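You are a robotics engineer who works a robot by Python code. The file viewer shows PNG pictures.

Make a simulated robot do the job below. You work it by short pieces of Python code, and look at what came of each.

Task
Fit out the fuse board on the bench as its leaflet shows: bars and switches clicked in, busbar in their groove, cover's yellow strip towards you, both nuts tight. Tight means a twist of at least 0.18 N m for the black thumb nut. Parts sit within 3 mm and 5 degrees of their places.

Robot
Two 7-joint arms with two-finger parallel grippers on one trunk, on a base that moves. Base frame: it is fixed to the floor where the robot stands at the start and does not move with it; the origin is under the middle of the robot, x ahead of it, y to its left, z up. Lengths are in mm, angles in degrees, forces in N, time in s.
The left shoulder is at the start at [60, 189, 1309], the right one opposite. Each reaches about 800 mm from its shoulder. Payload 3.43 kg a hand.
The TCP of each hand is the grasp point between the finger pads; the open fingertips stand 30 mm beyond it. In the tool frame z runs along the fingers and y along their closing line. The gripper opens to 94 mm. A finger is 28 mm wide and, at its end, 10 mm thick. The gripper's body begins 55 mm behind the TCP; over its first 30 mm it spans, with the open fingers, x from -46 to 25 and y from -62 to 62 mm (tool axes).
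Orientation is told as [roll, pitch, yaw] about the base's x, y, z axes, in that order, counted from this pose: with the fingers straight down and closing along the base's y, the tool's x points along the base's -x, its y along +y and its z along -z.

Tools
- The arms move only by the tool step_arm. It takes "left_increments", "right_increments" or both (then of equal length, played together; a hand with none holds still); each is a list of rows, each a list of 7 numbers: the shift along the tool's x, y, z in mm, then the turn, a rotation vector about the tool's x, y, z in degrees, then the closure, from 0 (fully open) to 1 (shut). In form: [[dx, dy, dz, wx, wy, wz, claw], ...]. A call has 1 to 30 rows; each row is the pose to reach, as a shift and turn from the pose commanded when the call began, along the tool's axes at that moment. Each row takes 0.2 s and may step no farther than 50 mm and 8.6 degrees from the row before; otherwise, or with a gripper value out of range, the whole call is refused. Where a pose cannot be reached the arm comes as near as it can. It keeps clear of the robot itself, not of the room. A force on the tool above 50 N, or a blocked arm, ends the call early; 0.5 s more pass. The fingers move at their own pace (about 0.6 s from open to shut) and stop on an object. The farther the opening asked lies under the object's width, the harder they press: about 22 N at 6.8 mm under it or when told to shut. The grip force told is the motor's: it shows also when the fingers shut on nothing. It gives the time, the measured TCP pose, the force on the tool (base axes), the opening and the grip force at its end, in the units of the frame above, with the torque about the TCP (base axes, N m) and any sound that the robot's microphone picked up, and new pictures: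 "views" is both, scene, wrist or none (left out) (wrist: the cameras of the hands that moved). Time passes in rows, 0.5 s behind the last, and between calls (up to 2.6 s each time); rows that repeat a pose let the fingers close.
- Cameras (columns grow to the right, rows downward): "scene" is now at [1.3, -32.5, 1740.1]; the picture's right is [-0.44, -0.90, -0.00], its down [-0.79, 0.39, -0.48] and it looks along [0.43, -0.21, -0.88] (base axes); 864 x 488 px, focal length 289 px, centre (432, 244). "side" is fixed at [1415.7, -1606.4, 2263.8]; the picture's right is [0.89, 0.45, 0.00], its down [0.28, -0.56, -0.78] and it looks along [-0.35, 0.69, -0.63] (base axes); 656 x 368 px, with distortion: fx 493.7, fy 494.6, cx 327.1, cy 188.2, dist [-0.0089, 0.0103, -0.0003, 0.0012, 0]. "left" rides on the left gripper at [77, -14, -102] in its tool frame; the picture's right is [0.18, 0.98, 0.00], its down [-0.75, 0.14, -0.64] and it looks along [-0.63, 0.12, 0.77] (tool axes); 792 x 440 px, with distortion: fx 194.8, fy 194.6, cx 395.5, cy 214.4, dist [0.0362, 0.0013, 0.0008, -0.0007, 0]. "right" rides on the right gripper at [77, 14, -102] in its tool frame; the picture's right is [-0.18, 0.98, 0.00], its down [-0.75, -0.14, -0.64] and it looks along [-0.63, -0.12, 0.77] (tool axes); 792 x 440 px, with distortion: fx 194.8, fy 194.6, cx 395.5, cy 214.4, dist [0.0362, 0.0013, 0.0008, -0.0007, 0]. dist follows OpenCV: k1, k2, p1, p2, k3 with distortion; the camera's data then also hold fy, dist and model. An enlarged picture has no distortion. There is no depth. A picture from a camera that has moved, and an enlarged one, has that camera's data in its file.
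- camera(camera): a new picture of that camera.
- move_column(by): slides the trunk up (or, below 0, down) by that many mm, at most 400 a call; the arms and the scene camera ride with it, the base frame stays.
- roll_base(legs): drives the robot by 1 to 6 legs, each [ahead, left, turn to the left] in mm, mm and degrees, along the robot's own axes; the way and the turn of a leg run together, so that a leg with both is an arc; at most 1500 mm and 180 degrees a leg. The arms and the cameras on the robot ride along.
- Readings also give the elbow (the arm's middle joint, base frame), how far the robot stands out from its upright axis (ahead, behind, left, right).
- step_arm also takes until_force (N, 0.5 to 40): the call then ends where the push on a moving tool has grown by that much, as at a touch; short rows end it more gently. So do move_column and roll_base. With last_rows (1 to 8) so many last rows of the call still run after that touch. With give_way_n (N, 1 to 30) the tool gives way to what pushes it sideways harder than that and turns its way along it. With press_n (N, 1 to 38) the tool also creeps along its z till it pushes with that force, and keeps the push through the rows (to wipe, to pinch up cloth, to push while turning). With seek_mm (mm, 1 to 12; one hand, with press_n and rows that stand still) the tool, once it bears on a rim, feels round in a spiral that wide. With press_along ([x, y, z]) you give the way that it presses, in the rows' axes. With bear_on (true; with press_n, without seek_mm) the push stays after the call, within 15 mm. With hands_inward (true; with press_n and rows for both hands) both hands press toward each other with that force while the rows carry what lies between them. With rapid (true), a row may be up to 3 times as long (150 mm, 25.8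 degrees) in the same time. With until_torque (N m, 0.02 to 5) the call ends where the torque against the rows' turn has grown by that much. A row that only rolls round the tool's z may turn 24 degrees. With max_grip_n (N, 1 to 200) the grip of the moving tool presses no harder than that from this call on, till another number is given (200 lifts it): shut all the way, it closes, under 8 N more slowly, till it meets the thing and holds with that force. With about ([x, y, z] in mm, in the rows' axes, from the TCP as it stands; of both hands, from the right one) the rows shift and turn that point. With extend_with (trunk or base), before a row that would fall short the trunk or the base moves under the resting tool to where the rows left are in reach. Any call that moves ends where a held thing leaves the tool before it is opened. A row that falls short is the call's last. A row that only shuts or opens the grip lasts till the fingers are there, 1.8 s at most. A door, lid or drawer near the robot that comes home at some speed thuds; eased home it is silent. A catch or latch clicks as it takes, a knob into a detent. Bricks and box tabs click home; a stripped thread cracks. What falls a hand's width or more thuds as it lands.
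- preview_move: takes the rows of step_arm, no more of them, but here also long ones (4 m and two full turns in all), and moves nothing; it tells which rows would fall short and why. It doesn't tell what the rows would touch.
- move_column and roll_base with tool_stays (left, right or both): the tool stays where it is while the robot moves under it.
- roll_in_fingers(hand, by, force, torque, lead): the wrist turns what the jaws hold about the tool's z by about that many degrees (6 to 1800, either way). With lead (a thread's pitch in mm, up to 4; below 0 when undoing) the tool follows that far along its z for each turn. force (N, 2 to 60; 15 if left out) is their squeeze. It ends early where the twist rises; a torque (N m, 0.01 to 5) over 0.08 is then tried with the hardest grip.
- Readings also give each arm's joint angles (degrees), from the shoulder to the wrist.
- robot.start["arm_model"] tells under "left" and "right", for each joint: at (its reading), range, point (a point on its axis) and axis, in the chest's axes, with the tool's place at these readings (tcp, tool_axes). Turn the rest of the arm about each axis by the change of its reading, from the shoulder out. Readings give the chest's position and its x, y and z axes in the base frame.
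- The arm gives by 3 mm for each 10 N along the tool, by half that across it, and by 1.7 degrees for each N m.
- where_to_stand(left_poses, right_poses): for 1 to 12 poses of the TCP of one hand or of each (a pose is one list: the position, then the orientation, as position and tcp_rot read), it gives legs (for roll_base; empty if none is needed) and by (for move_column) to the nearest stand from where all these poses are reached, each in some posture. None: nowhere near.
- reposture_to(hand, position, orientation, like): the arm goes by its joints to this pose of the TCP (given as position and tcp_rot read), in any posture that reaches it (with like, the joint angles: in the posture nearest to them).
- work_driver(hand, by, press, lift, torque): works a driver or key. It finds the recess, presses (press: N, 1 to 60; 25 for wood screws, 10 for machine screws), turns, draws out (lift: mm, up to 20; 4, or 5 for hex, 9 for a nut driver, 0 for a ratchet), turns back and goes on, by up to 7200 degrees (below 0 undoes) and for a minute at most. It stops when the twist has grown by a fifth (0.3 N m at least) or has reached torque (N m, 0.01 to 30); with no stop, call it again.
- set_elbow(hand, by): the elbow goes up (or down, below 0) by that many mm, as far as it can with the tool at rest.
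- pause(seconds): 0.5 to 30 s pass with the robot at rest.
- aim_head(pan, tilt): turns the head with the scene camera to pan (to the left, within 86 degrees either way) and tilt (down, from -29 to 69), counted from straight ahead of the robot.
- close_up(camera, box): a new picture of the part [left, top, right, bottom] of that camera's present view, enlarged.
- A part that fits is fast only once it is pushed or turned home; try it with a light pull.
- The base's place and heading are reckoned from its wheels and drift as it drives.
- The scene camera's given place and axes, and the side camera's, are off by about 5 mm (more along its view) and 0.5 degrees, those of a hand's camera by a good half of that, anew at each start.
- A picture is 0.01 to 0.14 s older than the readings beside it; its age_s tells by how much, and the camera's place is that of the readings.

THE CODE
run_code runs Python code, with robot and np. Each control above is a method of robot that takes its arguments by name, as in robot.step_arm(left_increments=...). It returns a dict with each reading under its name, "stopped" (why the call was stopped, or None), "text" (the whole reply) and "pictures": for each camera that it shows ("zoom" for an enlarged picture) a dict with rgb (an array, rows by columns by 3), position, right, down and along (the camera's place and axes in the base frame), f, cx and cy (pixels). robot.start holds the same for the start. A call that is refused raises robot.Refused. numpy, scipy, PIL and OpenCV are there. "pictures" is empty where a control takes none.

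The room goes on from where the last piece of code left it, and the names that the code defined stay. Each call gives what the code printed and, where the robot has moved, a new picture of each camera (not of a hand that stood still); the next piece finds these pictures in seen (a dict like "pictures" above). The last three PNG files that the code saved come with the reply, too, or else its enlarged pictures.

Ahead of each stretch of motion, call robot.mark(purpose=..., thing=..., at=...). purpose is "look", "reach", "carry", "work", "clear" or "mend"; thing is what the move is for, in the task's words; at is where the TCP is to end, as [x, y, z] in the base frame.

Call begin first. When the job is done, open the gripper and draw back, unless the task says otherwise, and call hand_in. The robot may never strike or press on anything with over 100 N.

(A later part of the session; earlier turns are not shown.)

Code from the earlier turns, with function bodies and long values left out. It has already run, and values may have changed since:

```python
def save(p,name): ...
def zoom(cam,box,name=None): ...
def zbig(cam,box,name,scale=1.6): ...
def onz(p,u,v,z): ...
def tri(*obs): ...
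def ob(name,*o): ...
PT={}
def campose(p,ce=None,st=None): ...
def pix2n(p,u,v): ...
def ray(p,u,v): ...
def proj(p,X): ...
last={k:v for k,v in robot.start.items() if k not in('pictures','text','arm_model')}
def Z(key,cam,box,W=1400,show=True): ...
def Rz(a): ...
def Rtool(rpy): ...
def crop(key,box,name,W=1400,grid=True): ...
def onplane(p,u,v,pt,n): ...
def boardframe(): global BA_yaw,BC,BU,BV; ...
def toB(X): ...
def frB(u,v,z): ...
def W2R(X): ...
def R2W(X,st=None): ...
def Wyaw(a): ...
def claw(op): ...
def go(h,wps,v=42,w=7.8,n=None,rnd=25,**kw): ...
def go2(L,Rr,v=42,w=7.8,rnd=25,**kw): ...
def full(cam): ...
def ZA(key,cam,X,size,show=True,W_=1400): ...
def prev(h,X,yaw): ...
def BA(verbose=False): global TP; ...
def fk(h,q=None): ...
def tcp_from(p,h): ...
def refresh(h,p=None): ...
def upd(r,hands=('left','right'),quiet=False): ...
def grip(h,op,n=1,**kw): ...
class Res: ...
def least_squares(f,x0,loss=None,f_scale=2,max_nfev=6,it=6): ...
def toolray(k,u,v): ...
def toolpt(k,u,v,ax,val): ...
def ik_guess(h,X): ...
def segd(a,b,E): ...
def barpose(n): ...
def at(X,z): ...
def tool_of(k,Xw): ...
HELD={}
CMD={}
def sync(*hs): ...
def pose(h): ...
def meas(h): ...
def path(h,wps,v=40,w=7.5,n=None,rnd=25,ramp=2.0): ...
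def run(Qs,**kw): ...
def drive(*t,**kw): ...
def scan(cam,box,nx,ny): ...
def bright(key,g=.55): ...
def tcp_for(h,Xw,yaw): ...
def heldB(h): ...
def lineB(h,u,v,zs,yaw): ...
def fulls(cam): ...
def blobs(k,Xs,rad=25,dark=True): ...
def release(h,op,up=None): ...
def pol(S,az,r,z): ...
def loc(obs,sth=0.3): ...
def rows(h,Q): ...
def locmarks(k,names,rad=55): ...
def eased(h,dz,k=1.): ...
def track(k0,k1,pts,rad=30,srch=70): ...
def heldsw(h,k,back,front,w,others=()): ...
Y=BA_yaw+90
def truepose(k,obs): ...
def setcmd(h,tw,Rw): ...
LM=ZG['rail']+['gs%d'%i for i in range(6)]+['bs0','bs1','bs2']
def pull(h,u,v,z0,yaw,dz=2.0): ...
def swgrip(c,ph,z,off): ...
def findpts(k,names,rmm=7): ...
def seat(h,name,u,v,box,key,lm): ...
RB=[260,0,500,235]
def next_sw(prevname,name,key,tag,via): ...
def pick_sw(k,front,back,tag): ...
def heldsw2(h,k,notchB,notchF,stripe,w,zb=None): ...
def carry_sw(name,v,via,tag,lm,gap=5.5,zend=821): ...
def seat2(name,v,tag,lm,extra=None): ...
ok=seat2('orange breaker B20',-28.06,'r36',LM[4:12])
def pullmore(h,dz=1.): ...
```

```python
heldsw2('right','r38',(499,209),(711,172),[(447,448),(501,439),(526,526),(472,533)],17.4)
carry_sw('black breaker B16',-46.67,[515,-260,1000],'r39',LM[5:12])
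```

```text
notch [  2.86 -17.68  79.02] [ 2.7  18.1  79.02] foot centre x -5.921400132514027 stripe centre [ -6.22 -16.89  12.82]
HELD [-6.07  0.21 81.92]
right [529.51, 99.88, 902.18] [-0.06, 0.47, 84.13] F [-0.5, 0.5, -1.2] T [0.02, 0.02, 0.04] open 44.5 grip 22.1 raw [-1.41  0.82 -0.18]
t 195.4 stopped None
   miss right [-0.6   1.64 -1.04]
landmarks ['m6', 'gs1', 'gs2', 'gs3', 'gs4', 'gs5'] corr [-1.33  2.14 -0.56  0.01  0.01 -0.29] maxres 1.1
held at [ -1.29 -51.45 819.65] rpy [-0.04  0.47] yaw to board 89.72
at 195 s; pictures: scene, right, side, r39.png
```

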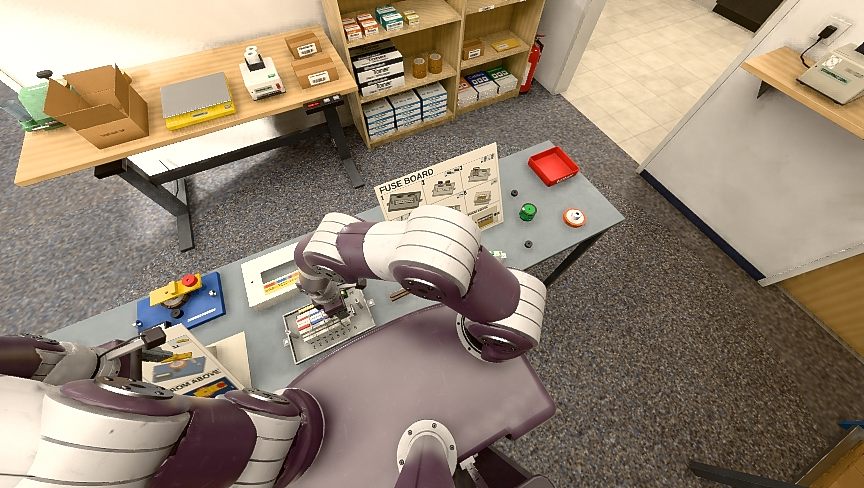

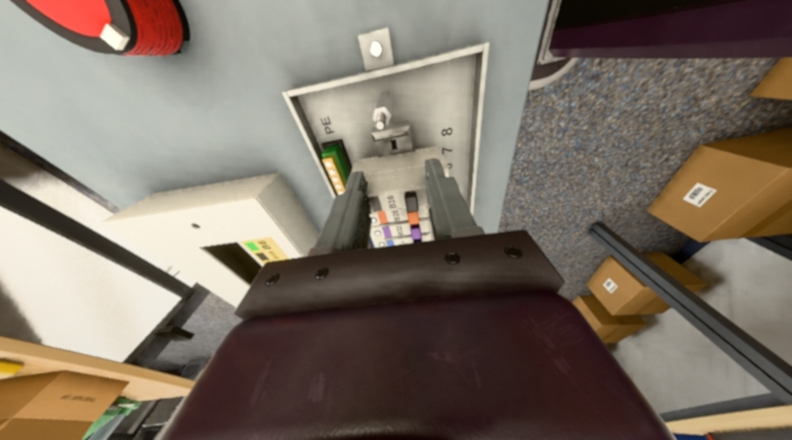

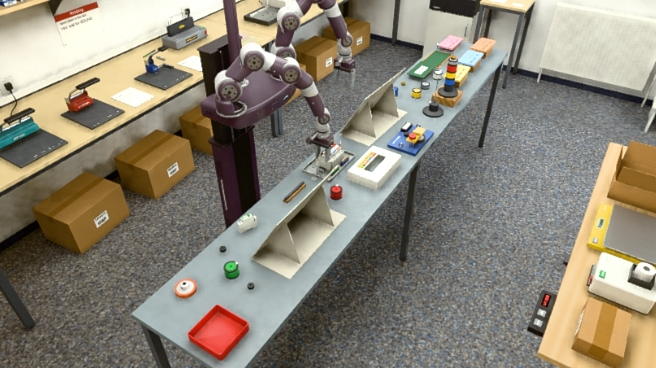

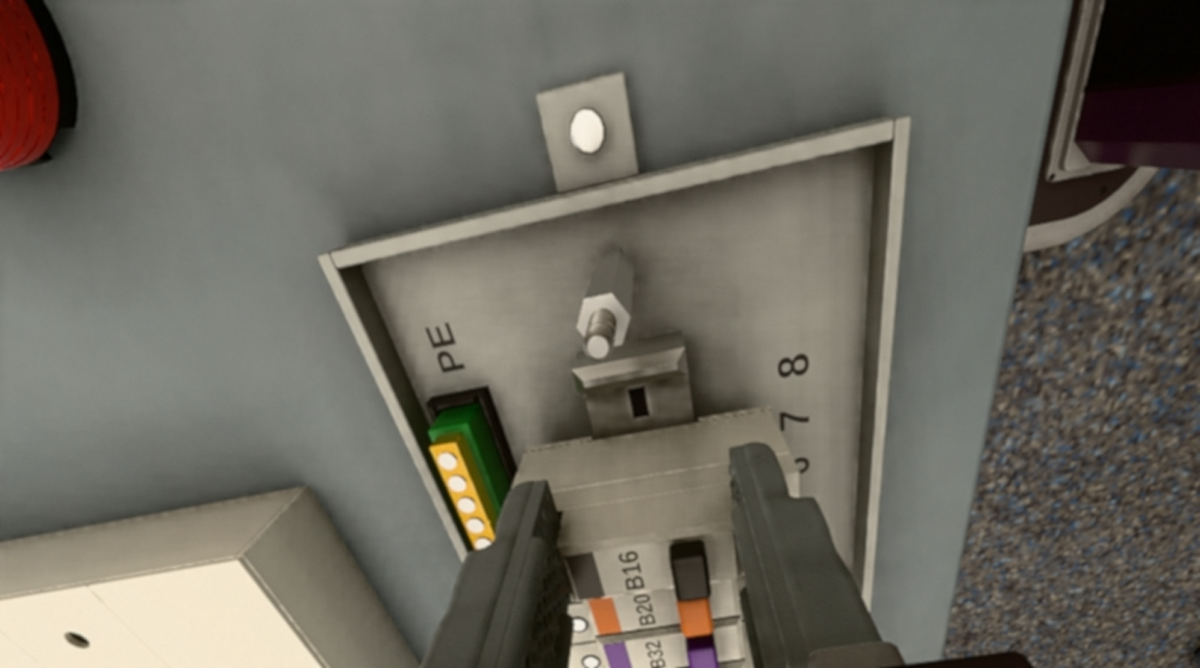

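```python
def lmk(k,lm,ref):
    q=track(ref[0],k,[x[1:] for x in ref[1]],rad=16,srch=50);return findpts(k,lm)+[(x[0],*p) for x,p in zip(ref[1],q)]
def seat2(name,v,tag,lm,ref):
    h='right'
    setcmd(h,*truepose(ref[0],findpts(ref[0],lm)+ref[1]))
    z0=CMD[h][2]-HELD[h][2]
    run({h:lineB(h,-.3,v-.5,[z0-1.5,816.3],Y)})
    Z(tag+'a',h,RB,W=1200,show=False);setcmd(h,*truepose(tag+'a',lmk(tag+'a',lm,ref)))
    robot.mark(purpose='work',thing=name,at=[float(a) for a in tcp_for(h,frB(-.4,v,807.5),Y)])
    r=run({h:lineB(h,-.4,v,[815,813.2,811.5,810,808,806,804,802.5,801],Y)},until_force=26)
    Z(tag,h,RB,W=1200);tw,Rw=truepose(tag,lmk(tag,lm,ref));b=toB(tw+Rw@HELD[h]);print('seated at',b)
    if 'snap' in r['text']: return pull(h,-.4,v,b[2],Y,1.9)
    return False
ref=('r39',[('postR',597,347),('n8',793.5,365),('rimBR',319,258),('rimFR',911,117)])
ok=seat2('black breaker B16',-46.67,'r40',['m6','gs3','gs4','gs5'],ref);print(ok)
if ok and last['right_force'][2]<-2: next_sw('black breaker B16','green breaker B6','green','r41',[520,-170,975])
```

```text
landmarks ['m6', 'gs3', 'gs4', 'gs5', 'postR', 'n8', 'rimBR', 'rimFR'] corr [-1.66  1.65 -0.16  0.05 -0.08 -0.23] maxres 3.3
held at [ -1.37 -51.79 820.15] rpy [-0.13  0.42] yaw to board 89.77
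right [530.44, 103.65, 897.31] [0.2, -0.12, 84.07] F [0.8, 0.2, -1.5] T [-0.04, -0.04, 0.01] open 44.5 grip 21.5 raw [-0.74  0.85  0.29]
t 196.2 stopped None
   miss right [ 0.44 -1.77 -0.91]
landmarks ['m6', 'gs3', 'gs4', 'gs5', 'postR', 'n8', 'rimBR', 'rimFR'] corr [-0.73  1.61 -0.1   0.04 -0.04 -0.17] maxres 3.4
held at [ -0.49 -47.07 815.37] rpy [ 0.16 -0.16] yaw to board 89.78
  > heard: snap
right [530.84, 103.84, 889.92] [-0.01, 0.06, 84.71] F [-1.4, -5.3, 19.9] T [-0.18, 0.09, 0.02] open 44.5 grip 22.0 raw [ 0.66 -0.14 -0.62]
t 198.2 stopped None
   miss right [ 0.89 -2.09  7.  ]
landmarks ['m6', 'gs3', 'gs4', 'gs5', 'postR', 'n8', 'rimBR', 'rimFR'] corr [-1.51  2.07 -0.13  0.02 -0.03 -0.33] maxres 3.8
seated at [ -0.5  -46.83 807.9 ]
right [530.74, 103.78, 889.94] [-0.0, 0.04, 84.71] F [-0.1, -0.6, -5.6] T [-0.12, -0.09, -0.01] open 44.5 grip 22.1 raw [ 0.76 -0.08 -0.64]
t 199.1 stopped None
   miss right [ 0.79 -2.15 -1.78]
True
right [531.0, 105.14, 890.73] [0.04, 0.2, 84.51] F [0.6, 0.0, 1.1] T [-0.01, 0.0, 0.02] open 66.4 grip 0.1 raw [-0.3   1.26 -0.13]
t 199.6 stopped None
   miss right [ 1.05 -0.79  0.79]
right [426.53, -402.81, 929.19] [-0.01, -0.28, -30.15] F [0.4, -0.4, -0.4] T [-0.01, 0.0, 0.01] open 66.4 grip 0.1 raw [ 0.57  0.31 -1.19]
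t 203.8 stopped None
   miss right [ 6.21 -3.95 -0.81]
at 204 s; pictures: scene, right, side, r40.png, r41.png
```

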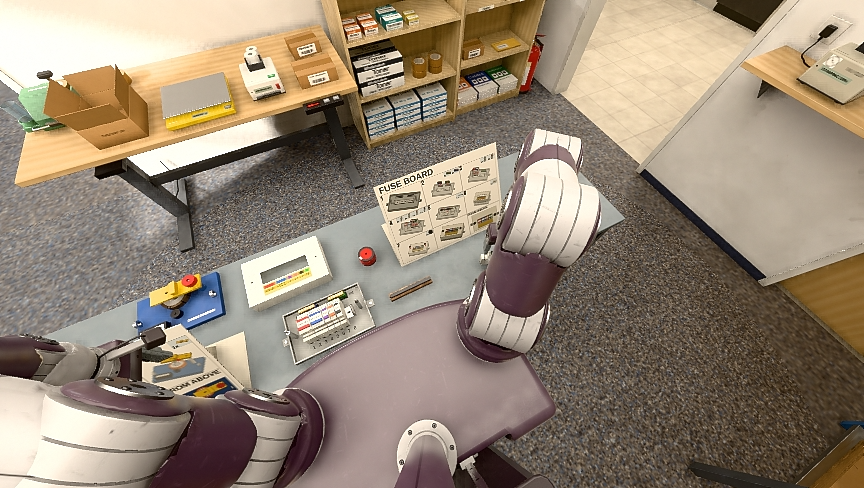

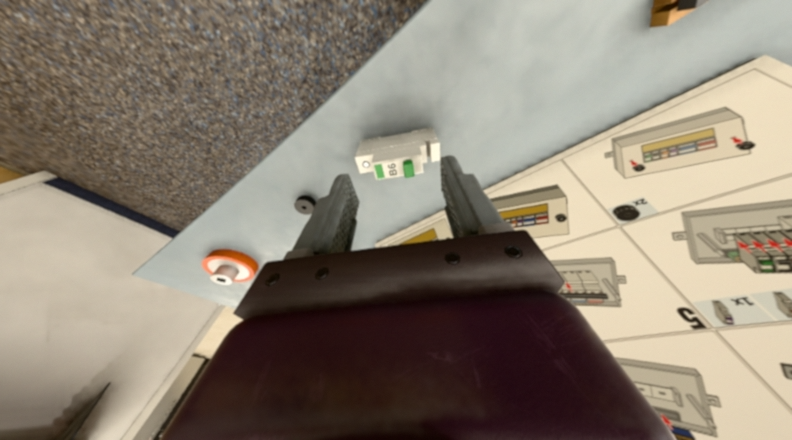

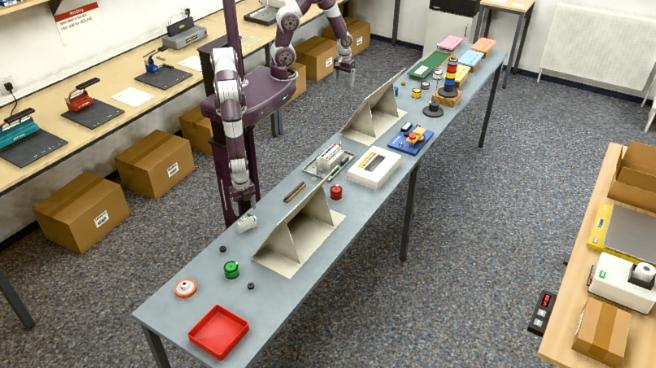

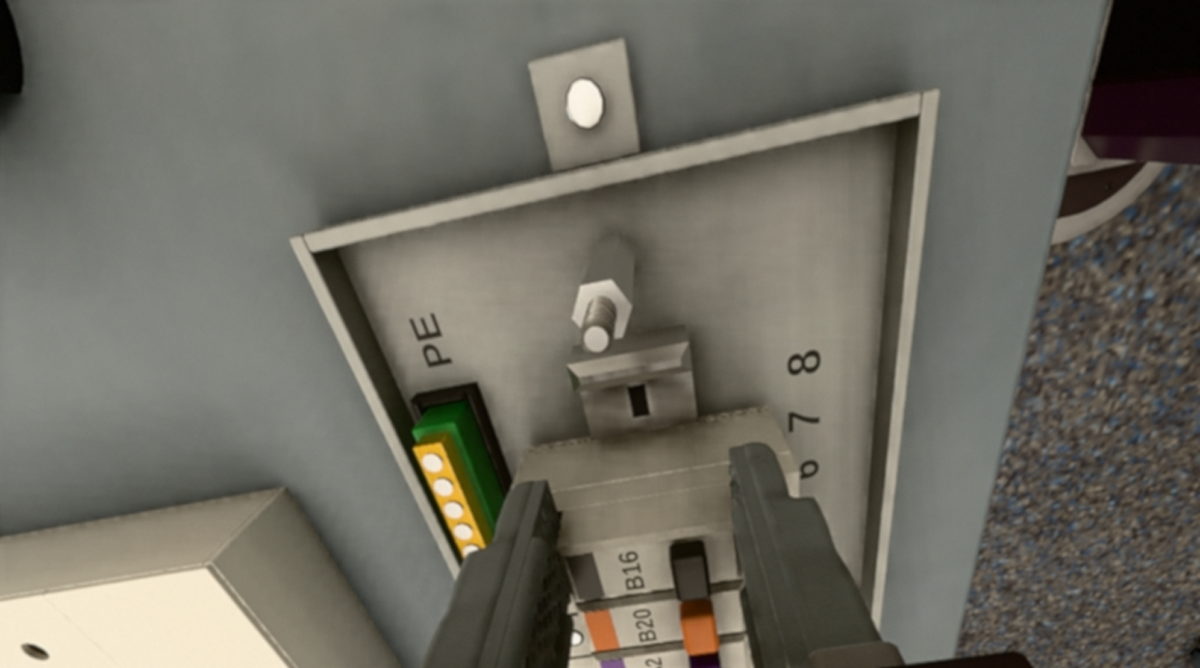

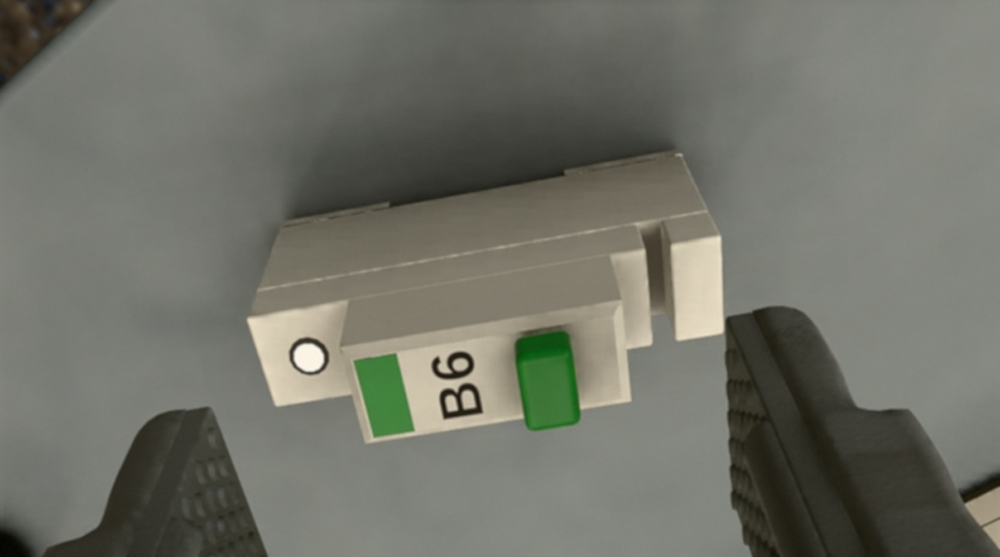

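```python
pick_sw('r41',[(721,235),(724,333)],[(248,319),(276,406)],'r42')
```

```text
[ 432.38 -406.37  850.56] -120.14800727835227 81.8514125791424
right [423.38, -399.01, 882.92] [0.03, 0.28, -30.51] F [-0.2, 0.0, 0.4] T [0.02, -0.02, 0.01] open 66.4 grip 0.0 raw [0.42 0.91 0.68]
t 205.9 stopped None
   miss right [-0.73  1.15  0.12]
  > left_mean force: [-0.19, 0.06, 0.18]
  > right_mean force: [0.09, 0.02, 0.27]
right [421.73, -398.61, 883.51] [-0.06, 0.45, -30.63] F [-1.3, 0.8, -0.3] T [0.01, 0.0, -0.03] open 44.4 grip 21.9 raw [ 2.57 -0.09 -0.21]
t 206.9 stopped None
at 207 s; pictures: scene, right, side, r42.png
```

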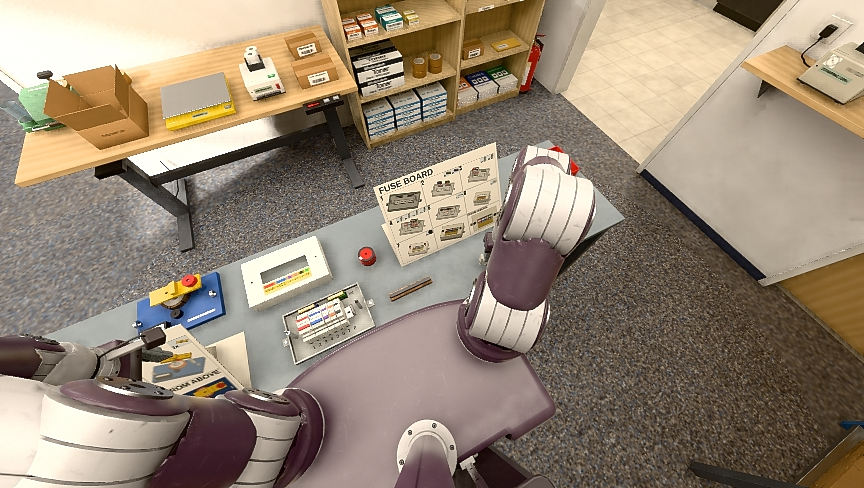

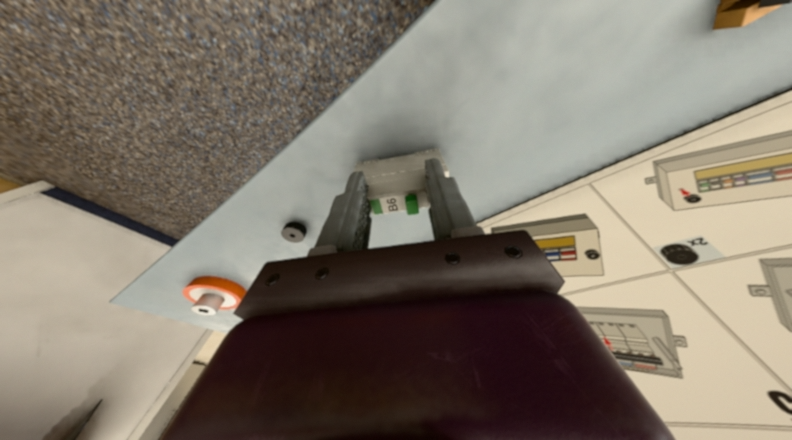

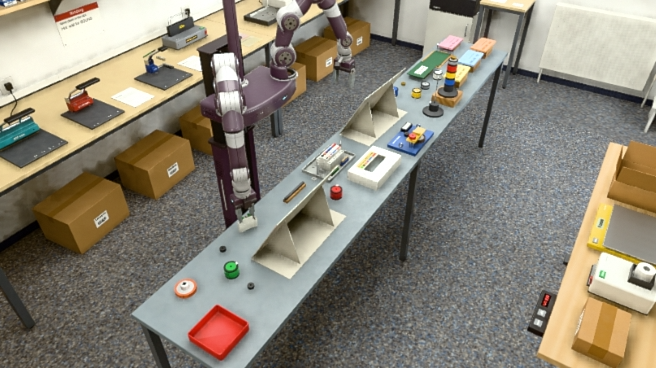

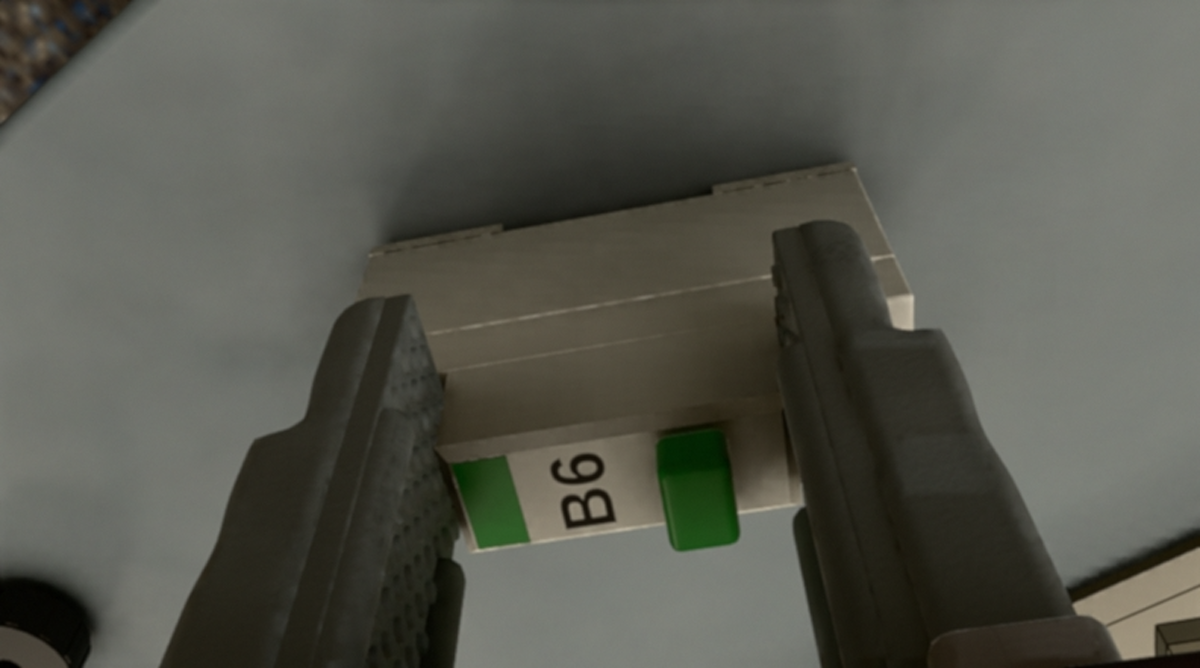

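```python
heldsw2('right','r42',(500,224),(712,186),[(451,465),(506,456),(530,542),(477,550)],17.4)
OFFR=np.array([-1,2.0,-.3])
carry_sw('green breaker B6',-65.28,[495,-190,1000],'r43',['gs3','gs4','gs5'],gap=5,zend=836)
```

```text
notch [  0.2  -18.17  79.15] [ 0.26 17.98 79.15] foot centre x -8.472786331251942 stripe centre [ -9.05 -17.01  12.95]
HELD [-8.76 -0.1  82.05]
right [527.18, 79.77, 921.7] [0.45, -0.23, 84.26] F [-0.5, 0.1, -1.3] T [-0.05, 0.0, 0.0] open 44.4 grip 22.1 raw [-0.88  0.93 -0.4 ]
t 212.3 stopped None
   miss right [-0.9   1.99  3.35]
landmarks ['gs4', 'gs5'] corr [-1.76  1.14 -0.05  0.    0.    0.02] maxres 0.1
held at [ -2.74 -68.99 839.64] rpy [ 0.45 -0.23] yaw to board 90.16
at 212 s; pictures: scene, right, side, r43.png
```

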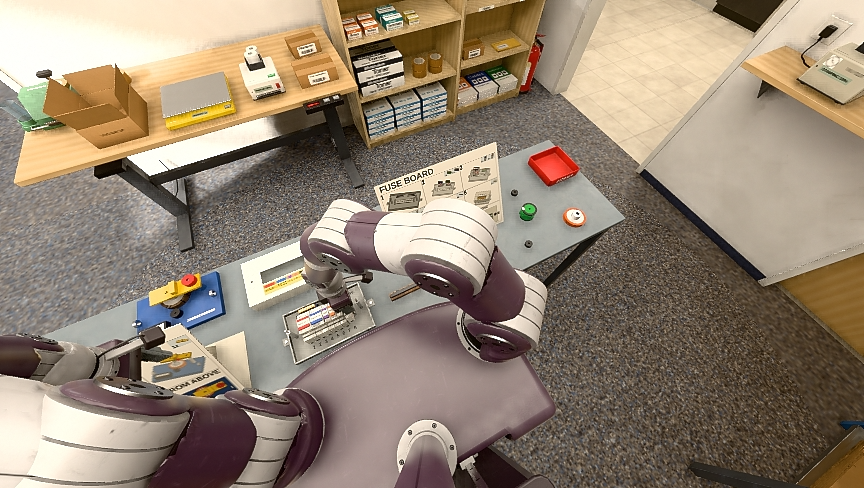

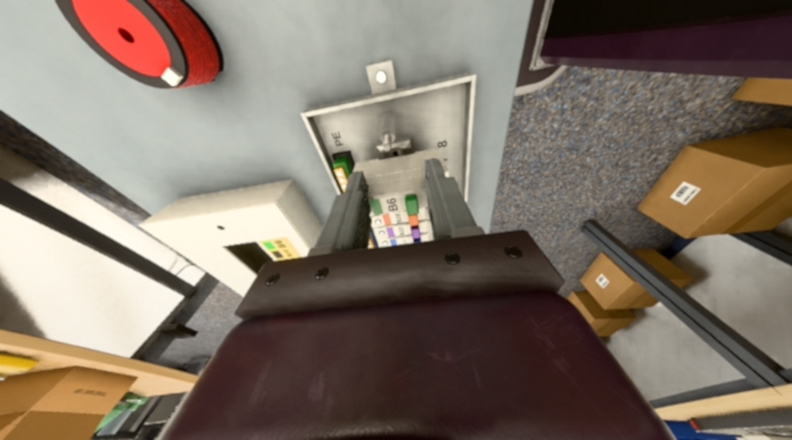

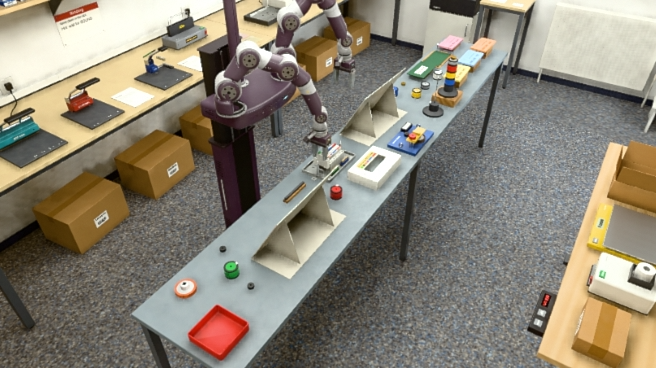

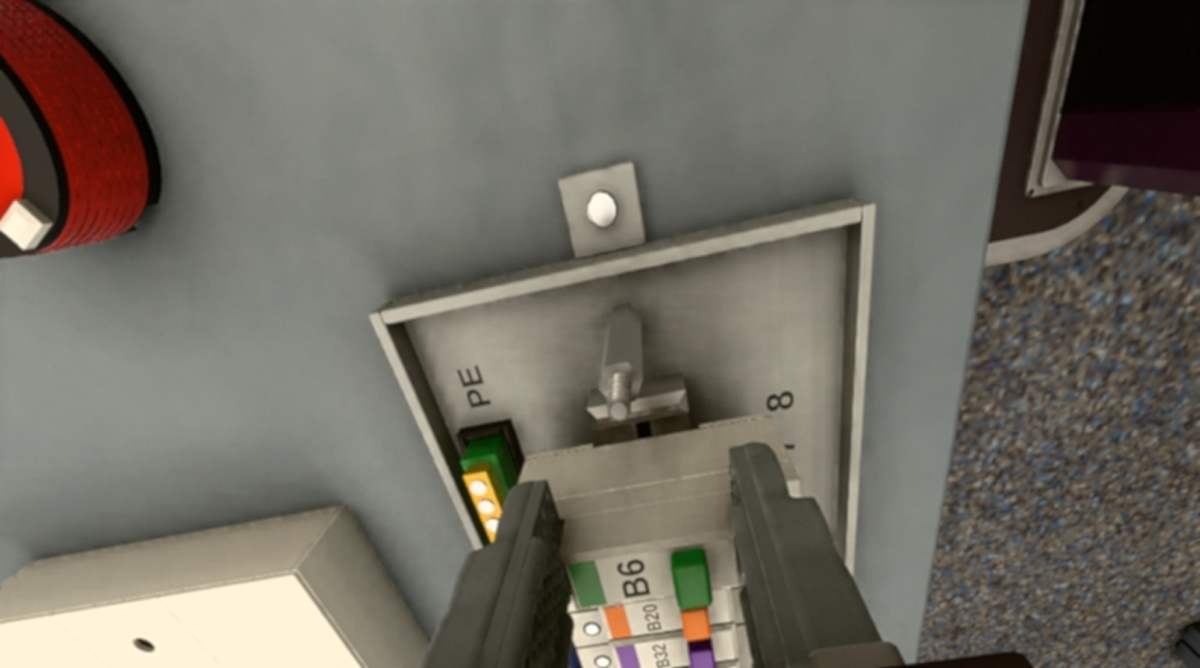

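```python
for n,u,v in (('cBR',79.72,-125),('cFR',-80.28,-125),('cBL',79.72,125),('cFL',-80.28,125)): PT[n]=frB(u,v,820.9)
truepose('r39',findpts('r39',['m6','gs3','gs4','gs5'])+[('postR',597,347),('n8',793.5,365),('cBR',319,258),('cFR',911,117)])
ref=('r43',[('postR',618,412),('n8',780,400),('cBR',369,317),('cFR',876,204)])
setcmd('right',*truepose('r43',findpts('r43',['gs4','gs5'])+ref[1]))
r=run({'right':lineB('right',-.8,-65.7,[836,832,828,824,820,817.5],Y)},until_force=8)
Z('r44','right',RB,W=1200)
```

```text
landmarks ['m6', 'gs3', 'gs4', 'gs5', 'postR', 'n8', 'cBR', 'cFR'] corr [-1.72  1.61  0.14  0.04 -0.06 -0.28] maxres 2.8
landmarks ['gs4', 'gs5', 'postR', 'n8', 'cBR', 'cFR'] corr [-2.11  1.55 -0.58  0.05 -0.03 -0.35] maxres 2.7
held at [ -2.46 -68.53 839.19] rpy [ 0.42 -0.28] yaw to board 89.78
right [528.69, 80.11, 898.86] [-0.04, -0.18, 84.29] F [-0.2, 2.2, -0.7] T [0.11, -0.02, 0.01] open 44.4 grip 21.5 raw [1.31 2.19 0.34]
t 214.0 stopped None
   miss right [ 1.66 -4.28 -0.69]
at 214 s; pictures: scene, right, side, r44.png
```

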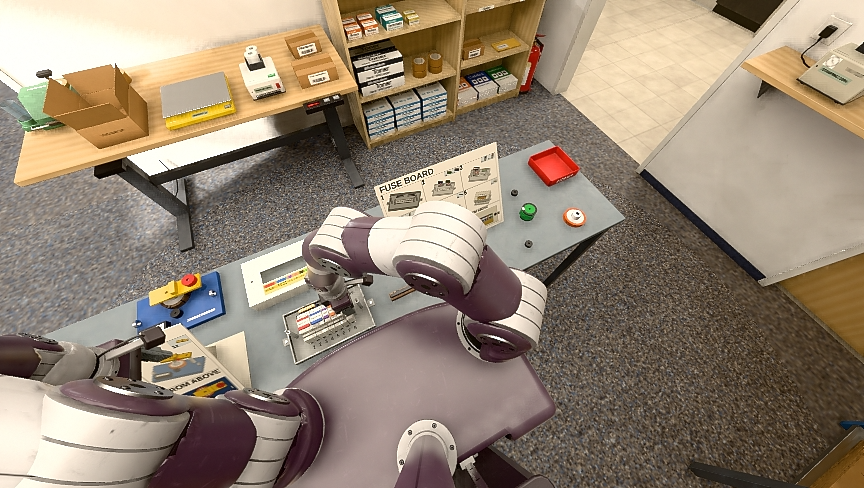

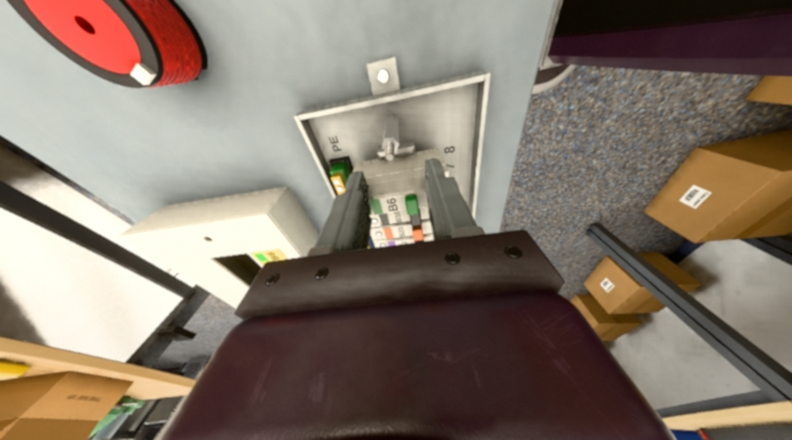

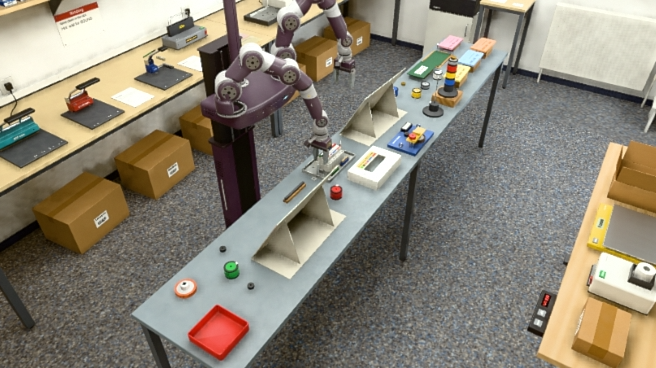

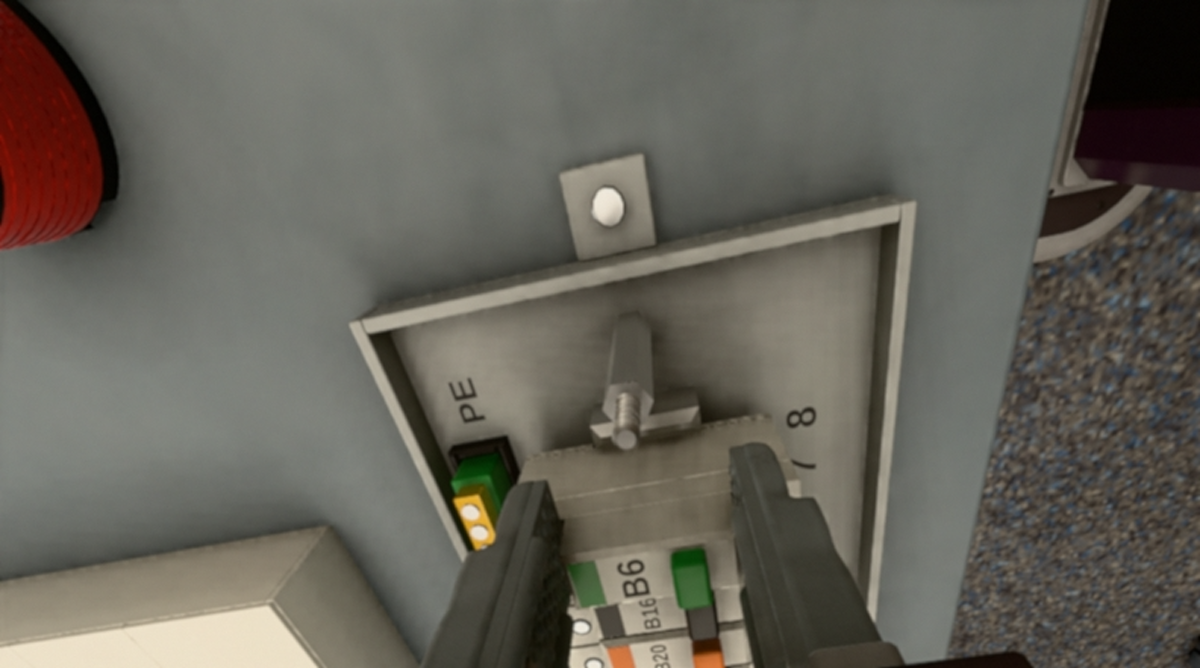

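```python
ref=('r44',[('postR',625,438),('n8',801,417),('cBR',349,324),('cFR',917,201),('gs5',469.5,512),('gs4',478,533.5)])
setcmd('right',*truepose('r44',ref[1]))
h='right';v=-65.2
robot.mark(purpose='work',thing='green breaker B6',at=[float(a) for a in tcp_for(h,frB(-.4,v,807.5),Y)])
r=run({h:lineB(h,-.4,v,[815.5,814,812.5,811,809.5,808,806,804,802.5,801],Y)},until_force=26)
Z('r45',h,RB,W=1200);tw,Rw=truepose('r45',lmk('r45',[],ref));b=toB(tw+Rw@HELD[h]);print('seated at',b)
if 'snap' in r['text']: print(pull(h,-.4,v,min(max(b[2],807),808),Y,1.9))
```

```text
landmarks ['postR', 'n8', 'cBR', 'cFR', 'gs5', 'gs4'] corr [-0.73  3.64 -0.07 -0.05  0.02 -0.26] maxres 2.5
held at [  0.58 -66.19 816.69] rpy [-0.02 -0.14] yaw to board 89.91
  > heard: snap
right [527.57, 82.59, 889.77] [0.07, 0.01, 84.29] F [1.5, -3.6, 16.9] T [-0.06, 0.14, 0.01] open 44.4 grip 22.2 raw [1.13 0.91 0.03]
t 216.2 stopped None
   miss right [ 0.09 -2.26  6.72]
landmarks ['postR', 'n8', 'cBR', 'cFR', 'gs5', 'gs4'] corr [-0.33  2.68 -0.02 -0.02 -0.03 -0.18] maxres 3.7
seated at [ -0.43 -64.9  807.69]
right [527.63, 82.52, 889.69] [0.09, -0.01, 84.29] F [1.8, 5.0, -6.9] T [0.06, -0.05, -0.01] open 44.4 grip 21.9 raw [1.07 0.98 0.11]
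t 217.1 stopped None
   miss right [ 0.15 -2.33 -1.94]
True
at 217 s; pictures: scene, right, side, r45.png
```

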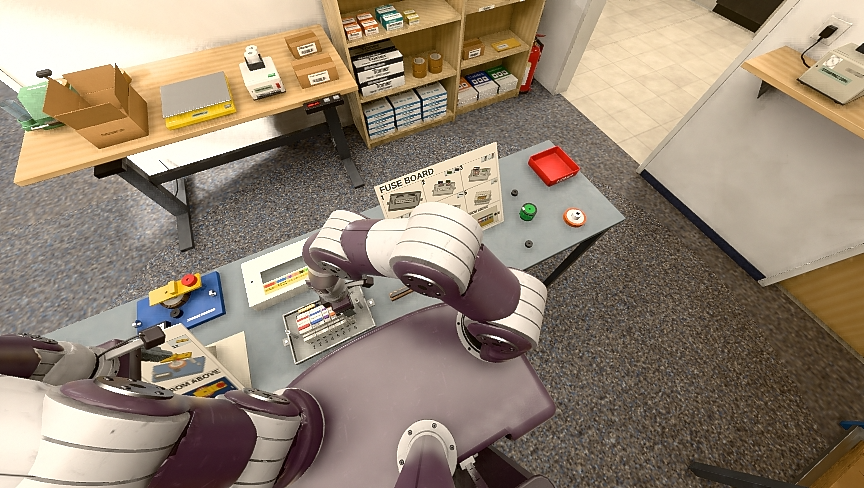

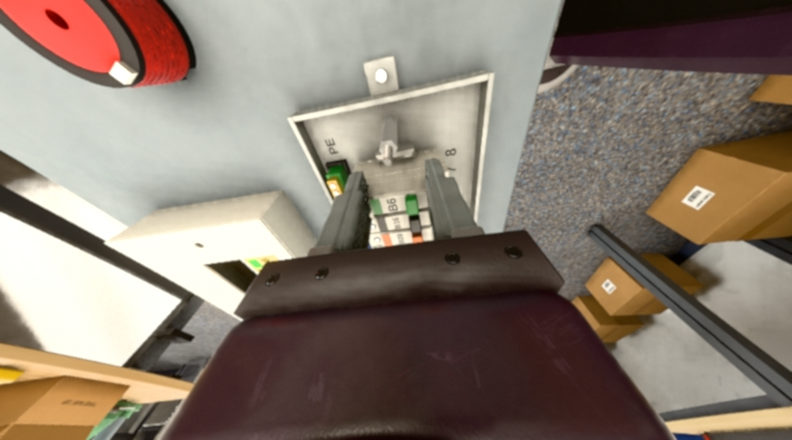

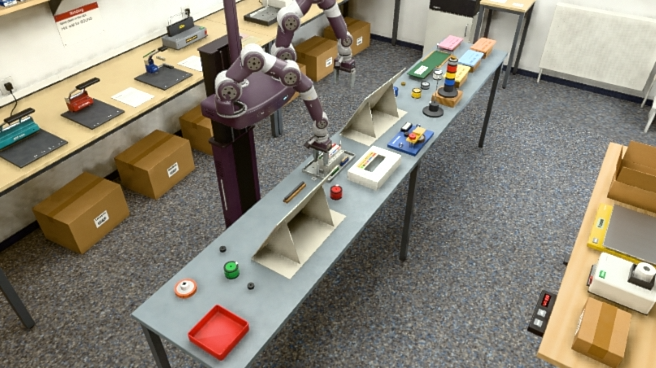

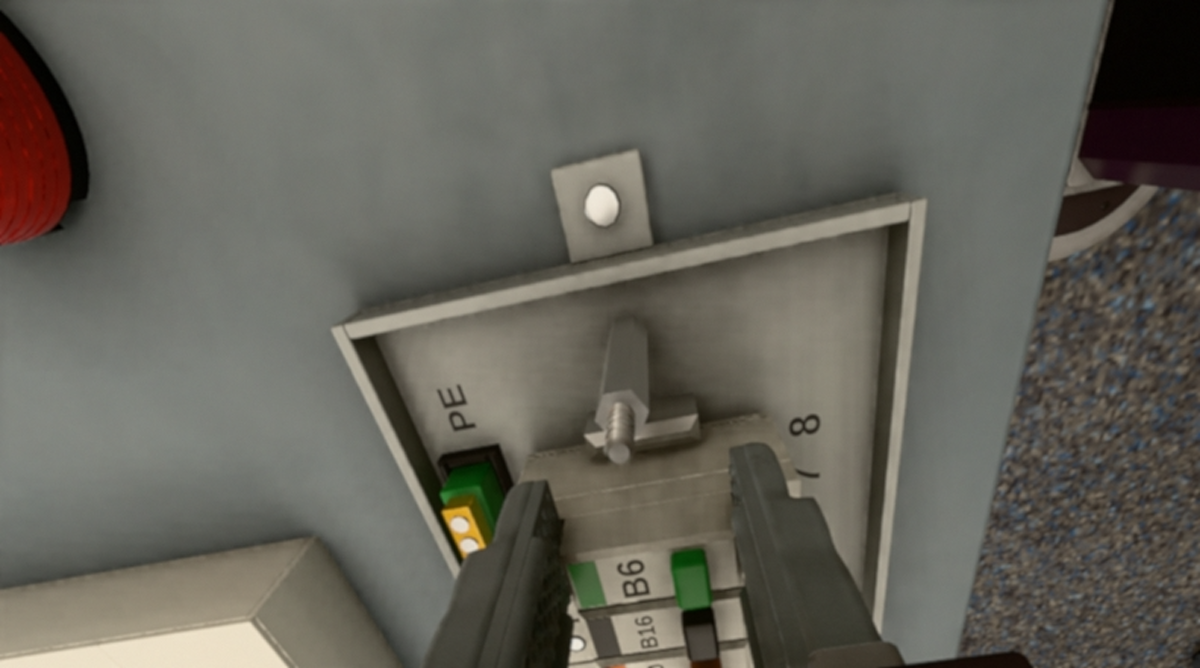

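```python
bR=(tri(('s_bus',1114,197),('d_bus',488,568))[0]+tri(('s_bus',1136,252),('d_bus',443,549))[0])/2
bL=(tri(('s_bus',211,487),('d_bus',923,162))[0]+tri(('s_bus',229,544),('d_bus',881,144))[0])/2
d=bL-bR;by=np.degrees(np.arctan2(d[1],d[0]));print(bR,bL,by,np.linalg.norm(d))
robot.mark(purpose='clear',thing='green breaker B6',at=[float(a) for a in pose('right')[0]+[0,0,60]])
release('right',62)
robot.mark(purpose='reach',thing='busbar',at=[float(a) for a in W2R(at(bR,847))])
p=pose('right')[0]
go('right',[(p+[0,0,58],None,None),(W2R([505,-60,950]),None,45),(W2R(at(bR,925)),Wyaw(by),34),(W2R(at(bR,885)),None,None)],v=36,rnd=14)
Z('r46','right',[310,110,490,250],W=1200);ZA('s46','scene',frB(-5,0,860),230,W_=1200)
```

```text
[ 485.37 -187.21  826.27] [499.41 -44.71 826.49] 84.37339352611107 143.19561362586606
right [528.83, 83.02, 890.41] [-0.38, 0.21, 84.21] F [0.4, 0.3, 0.7] T [0.06, 0.0, 0.0] open 62.2 grip 0.1 raw [ 0.07  0.18 -0.41]
t 217.9 stopped None
   miss right [ 1.35 -1.83  0.72]
right [488.38, -186.88, 885.84] [-0.11, 0.21, 84.34] F [0.0, 0.1, 0.6] T [0.0, 0.01, 0.01] open 34.3 grip 0.1 raw [-0.58  0.58  0.56]
t 220.8 stopped None
   miss right [ 4.04 -2.04  0.84]
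at 221 s; pictures: scene, right, side, r46.png, s46.png
```

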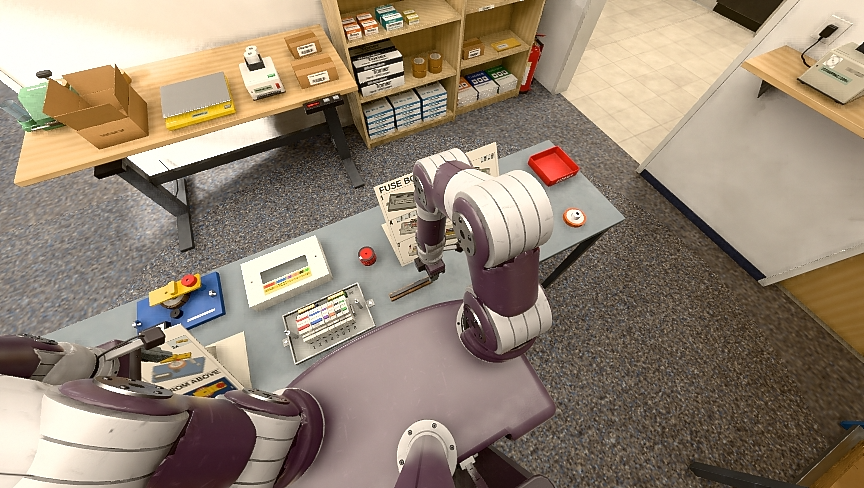

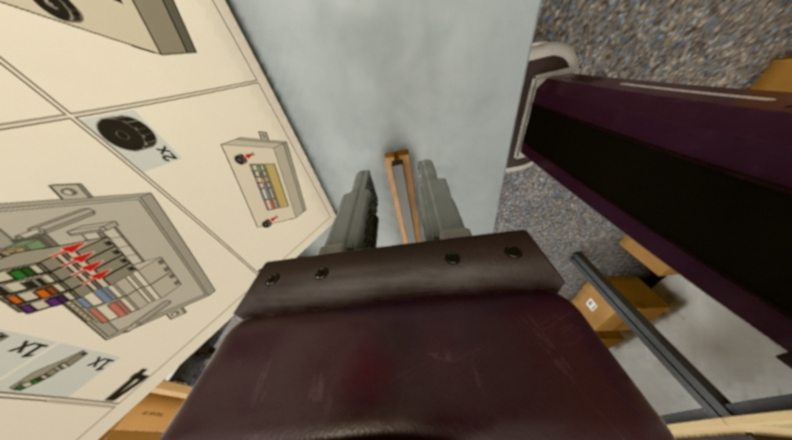

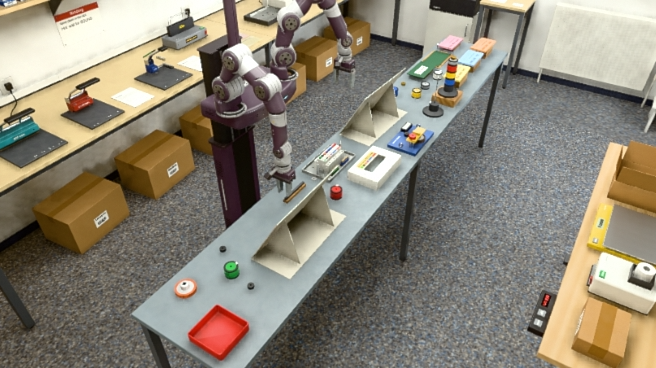

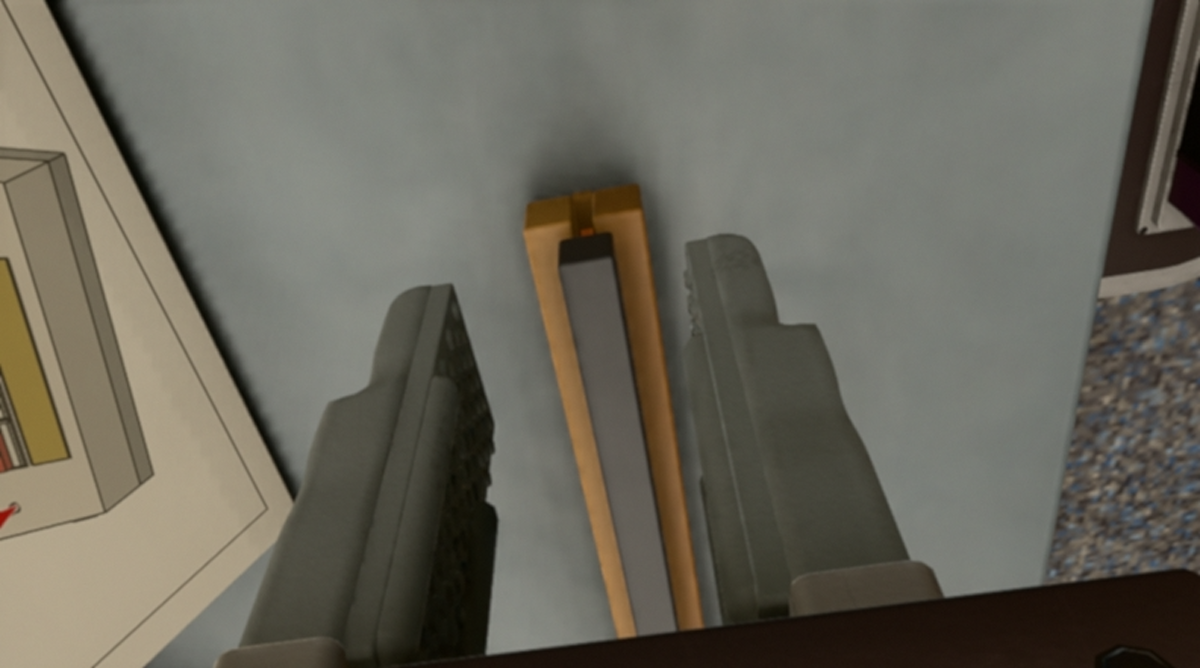

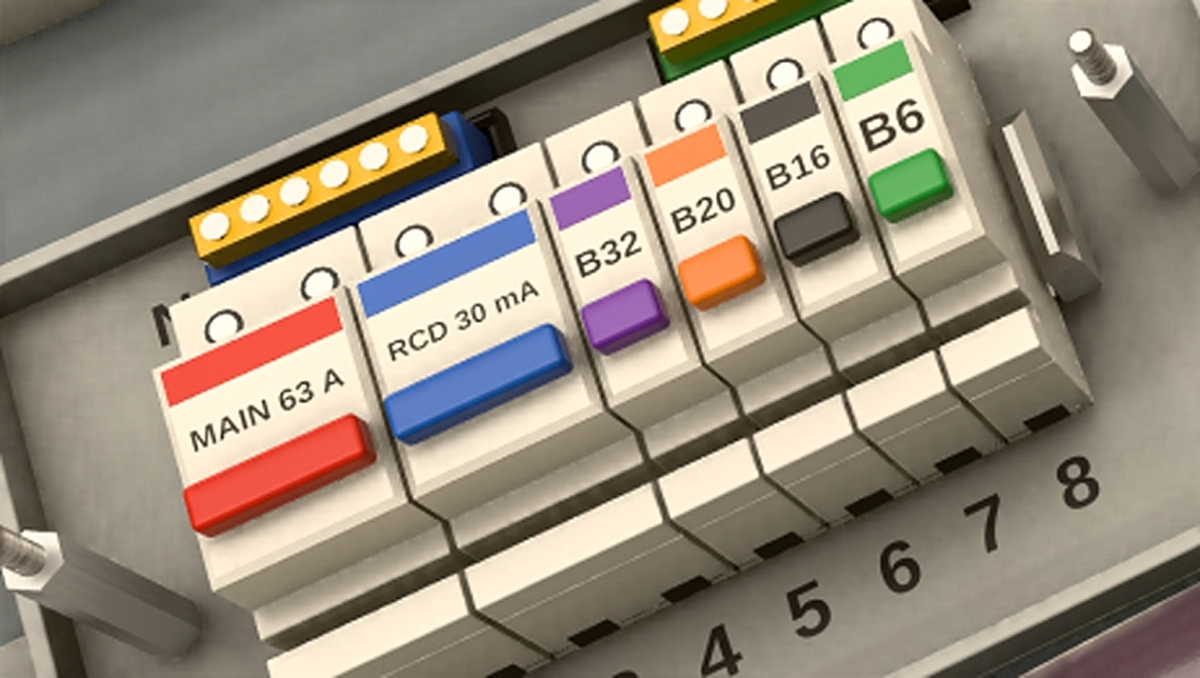

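```python
e=(onz('r46',560,265,826.4)+onz('r46',613,257,826.4))/2;f=(onz('r46',636,635,826.4)+onz('r46',674,631,826.4))/2;d=(f-e)/np.linalg.norm(f-e);by=np.degrees(np.arctan2(d[1],d[0]));print(e,by,np.linalg.norm(onz('r46',560,265,826.4)-onz('r46',613,257,826.4)))
sync('right');g=e-d*0.8
r=go('right',[(W2R(at(g,866)),Wyaw(by),30),(W2R(at(g,846.2)),None,None)],v=12,rnd=4)
grip('right',0)
Z('r47','right',[330,140,470,250],W=1200)
```

```text
[ 488.72 -188.93  826.4 ] 84.25546607436137 10.08780301415792
right [484.42, -188.03, 846.46] [-0.11, -0.1, 83.81] F [0.7, 0.8, 0.4] T [-0.02, -0.02, 0.01] open 31.1 grip 0.0 raw [ 0.98 -1.07 -0.26]
t 222.3 stopped None
   miss right [-3.17 -0.66  0.26]
  > left_mean force: [-0.29, 0.2, -0.15]
  > right_mean force: [0.22, 0.15, -0.03]
right [485.29, -189.24, 846.9] [-0.15, -0.19, 83.91] F [0.1, -1.2, 1.1] T [0.03, 0.0, 0.07] open 10.1 grip 22.3 raw [1.11 2.24 0.  ]
t 222.8 stopped None
at 223 s; pictures: scene, right, side, r47.png
```

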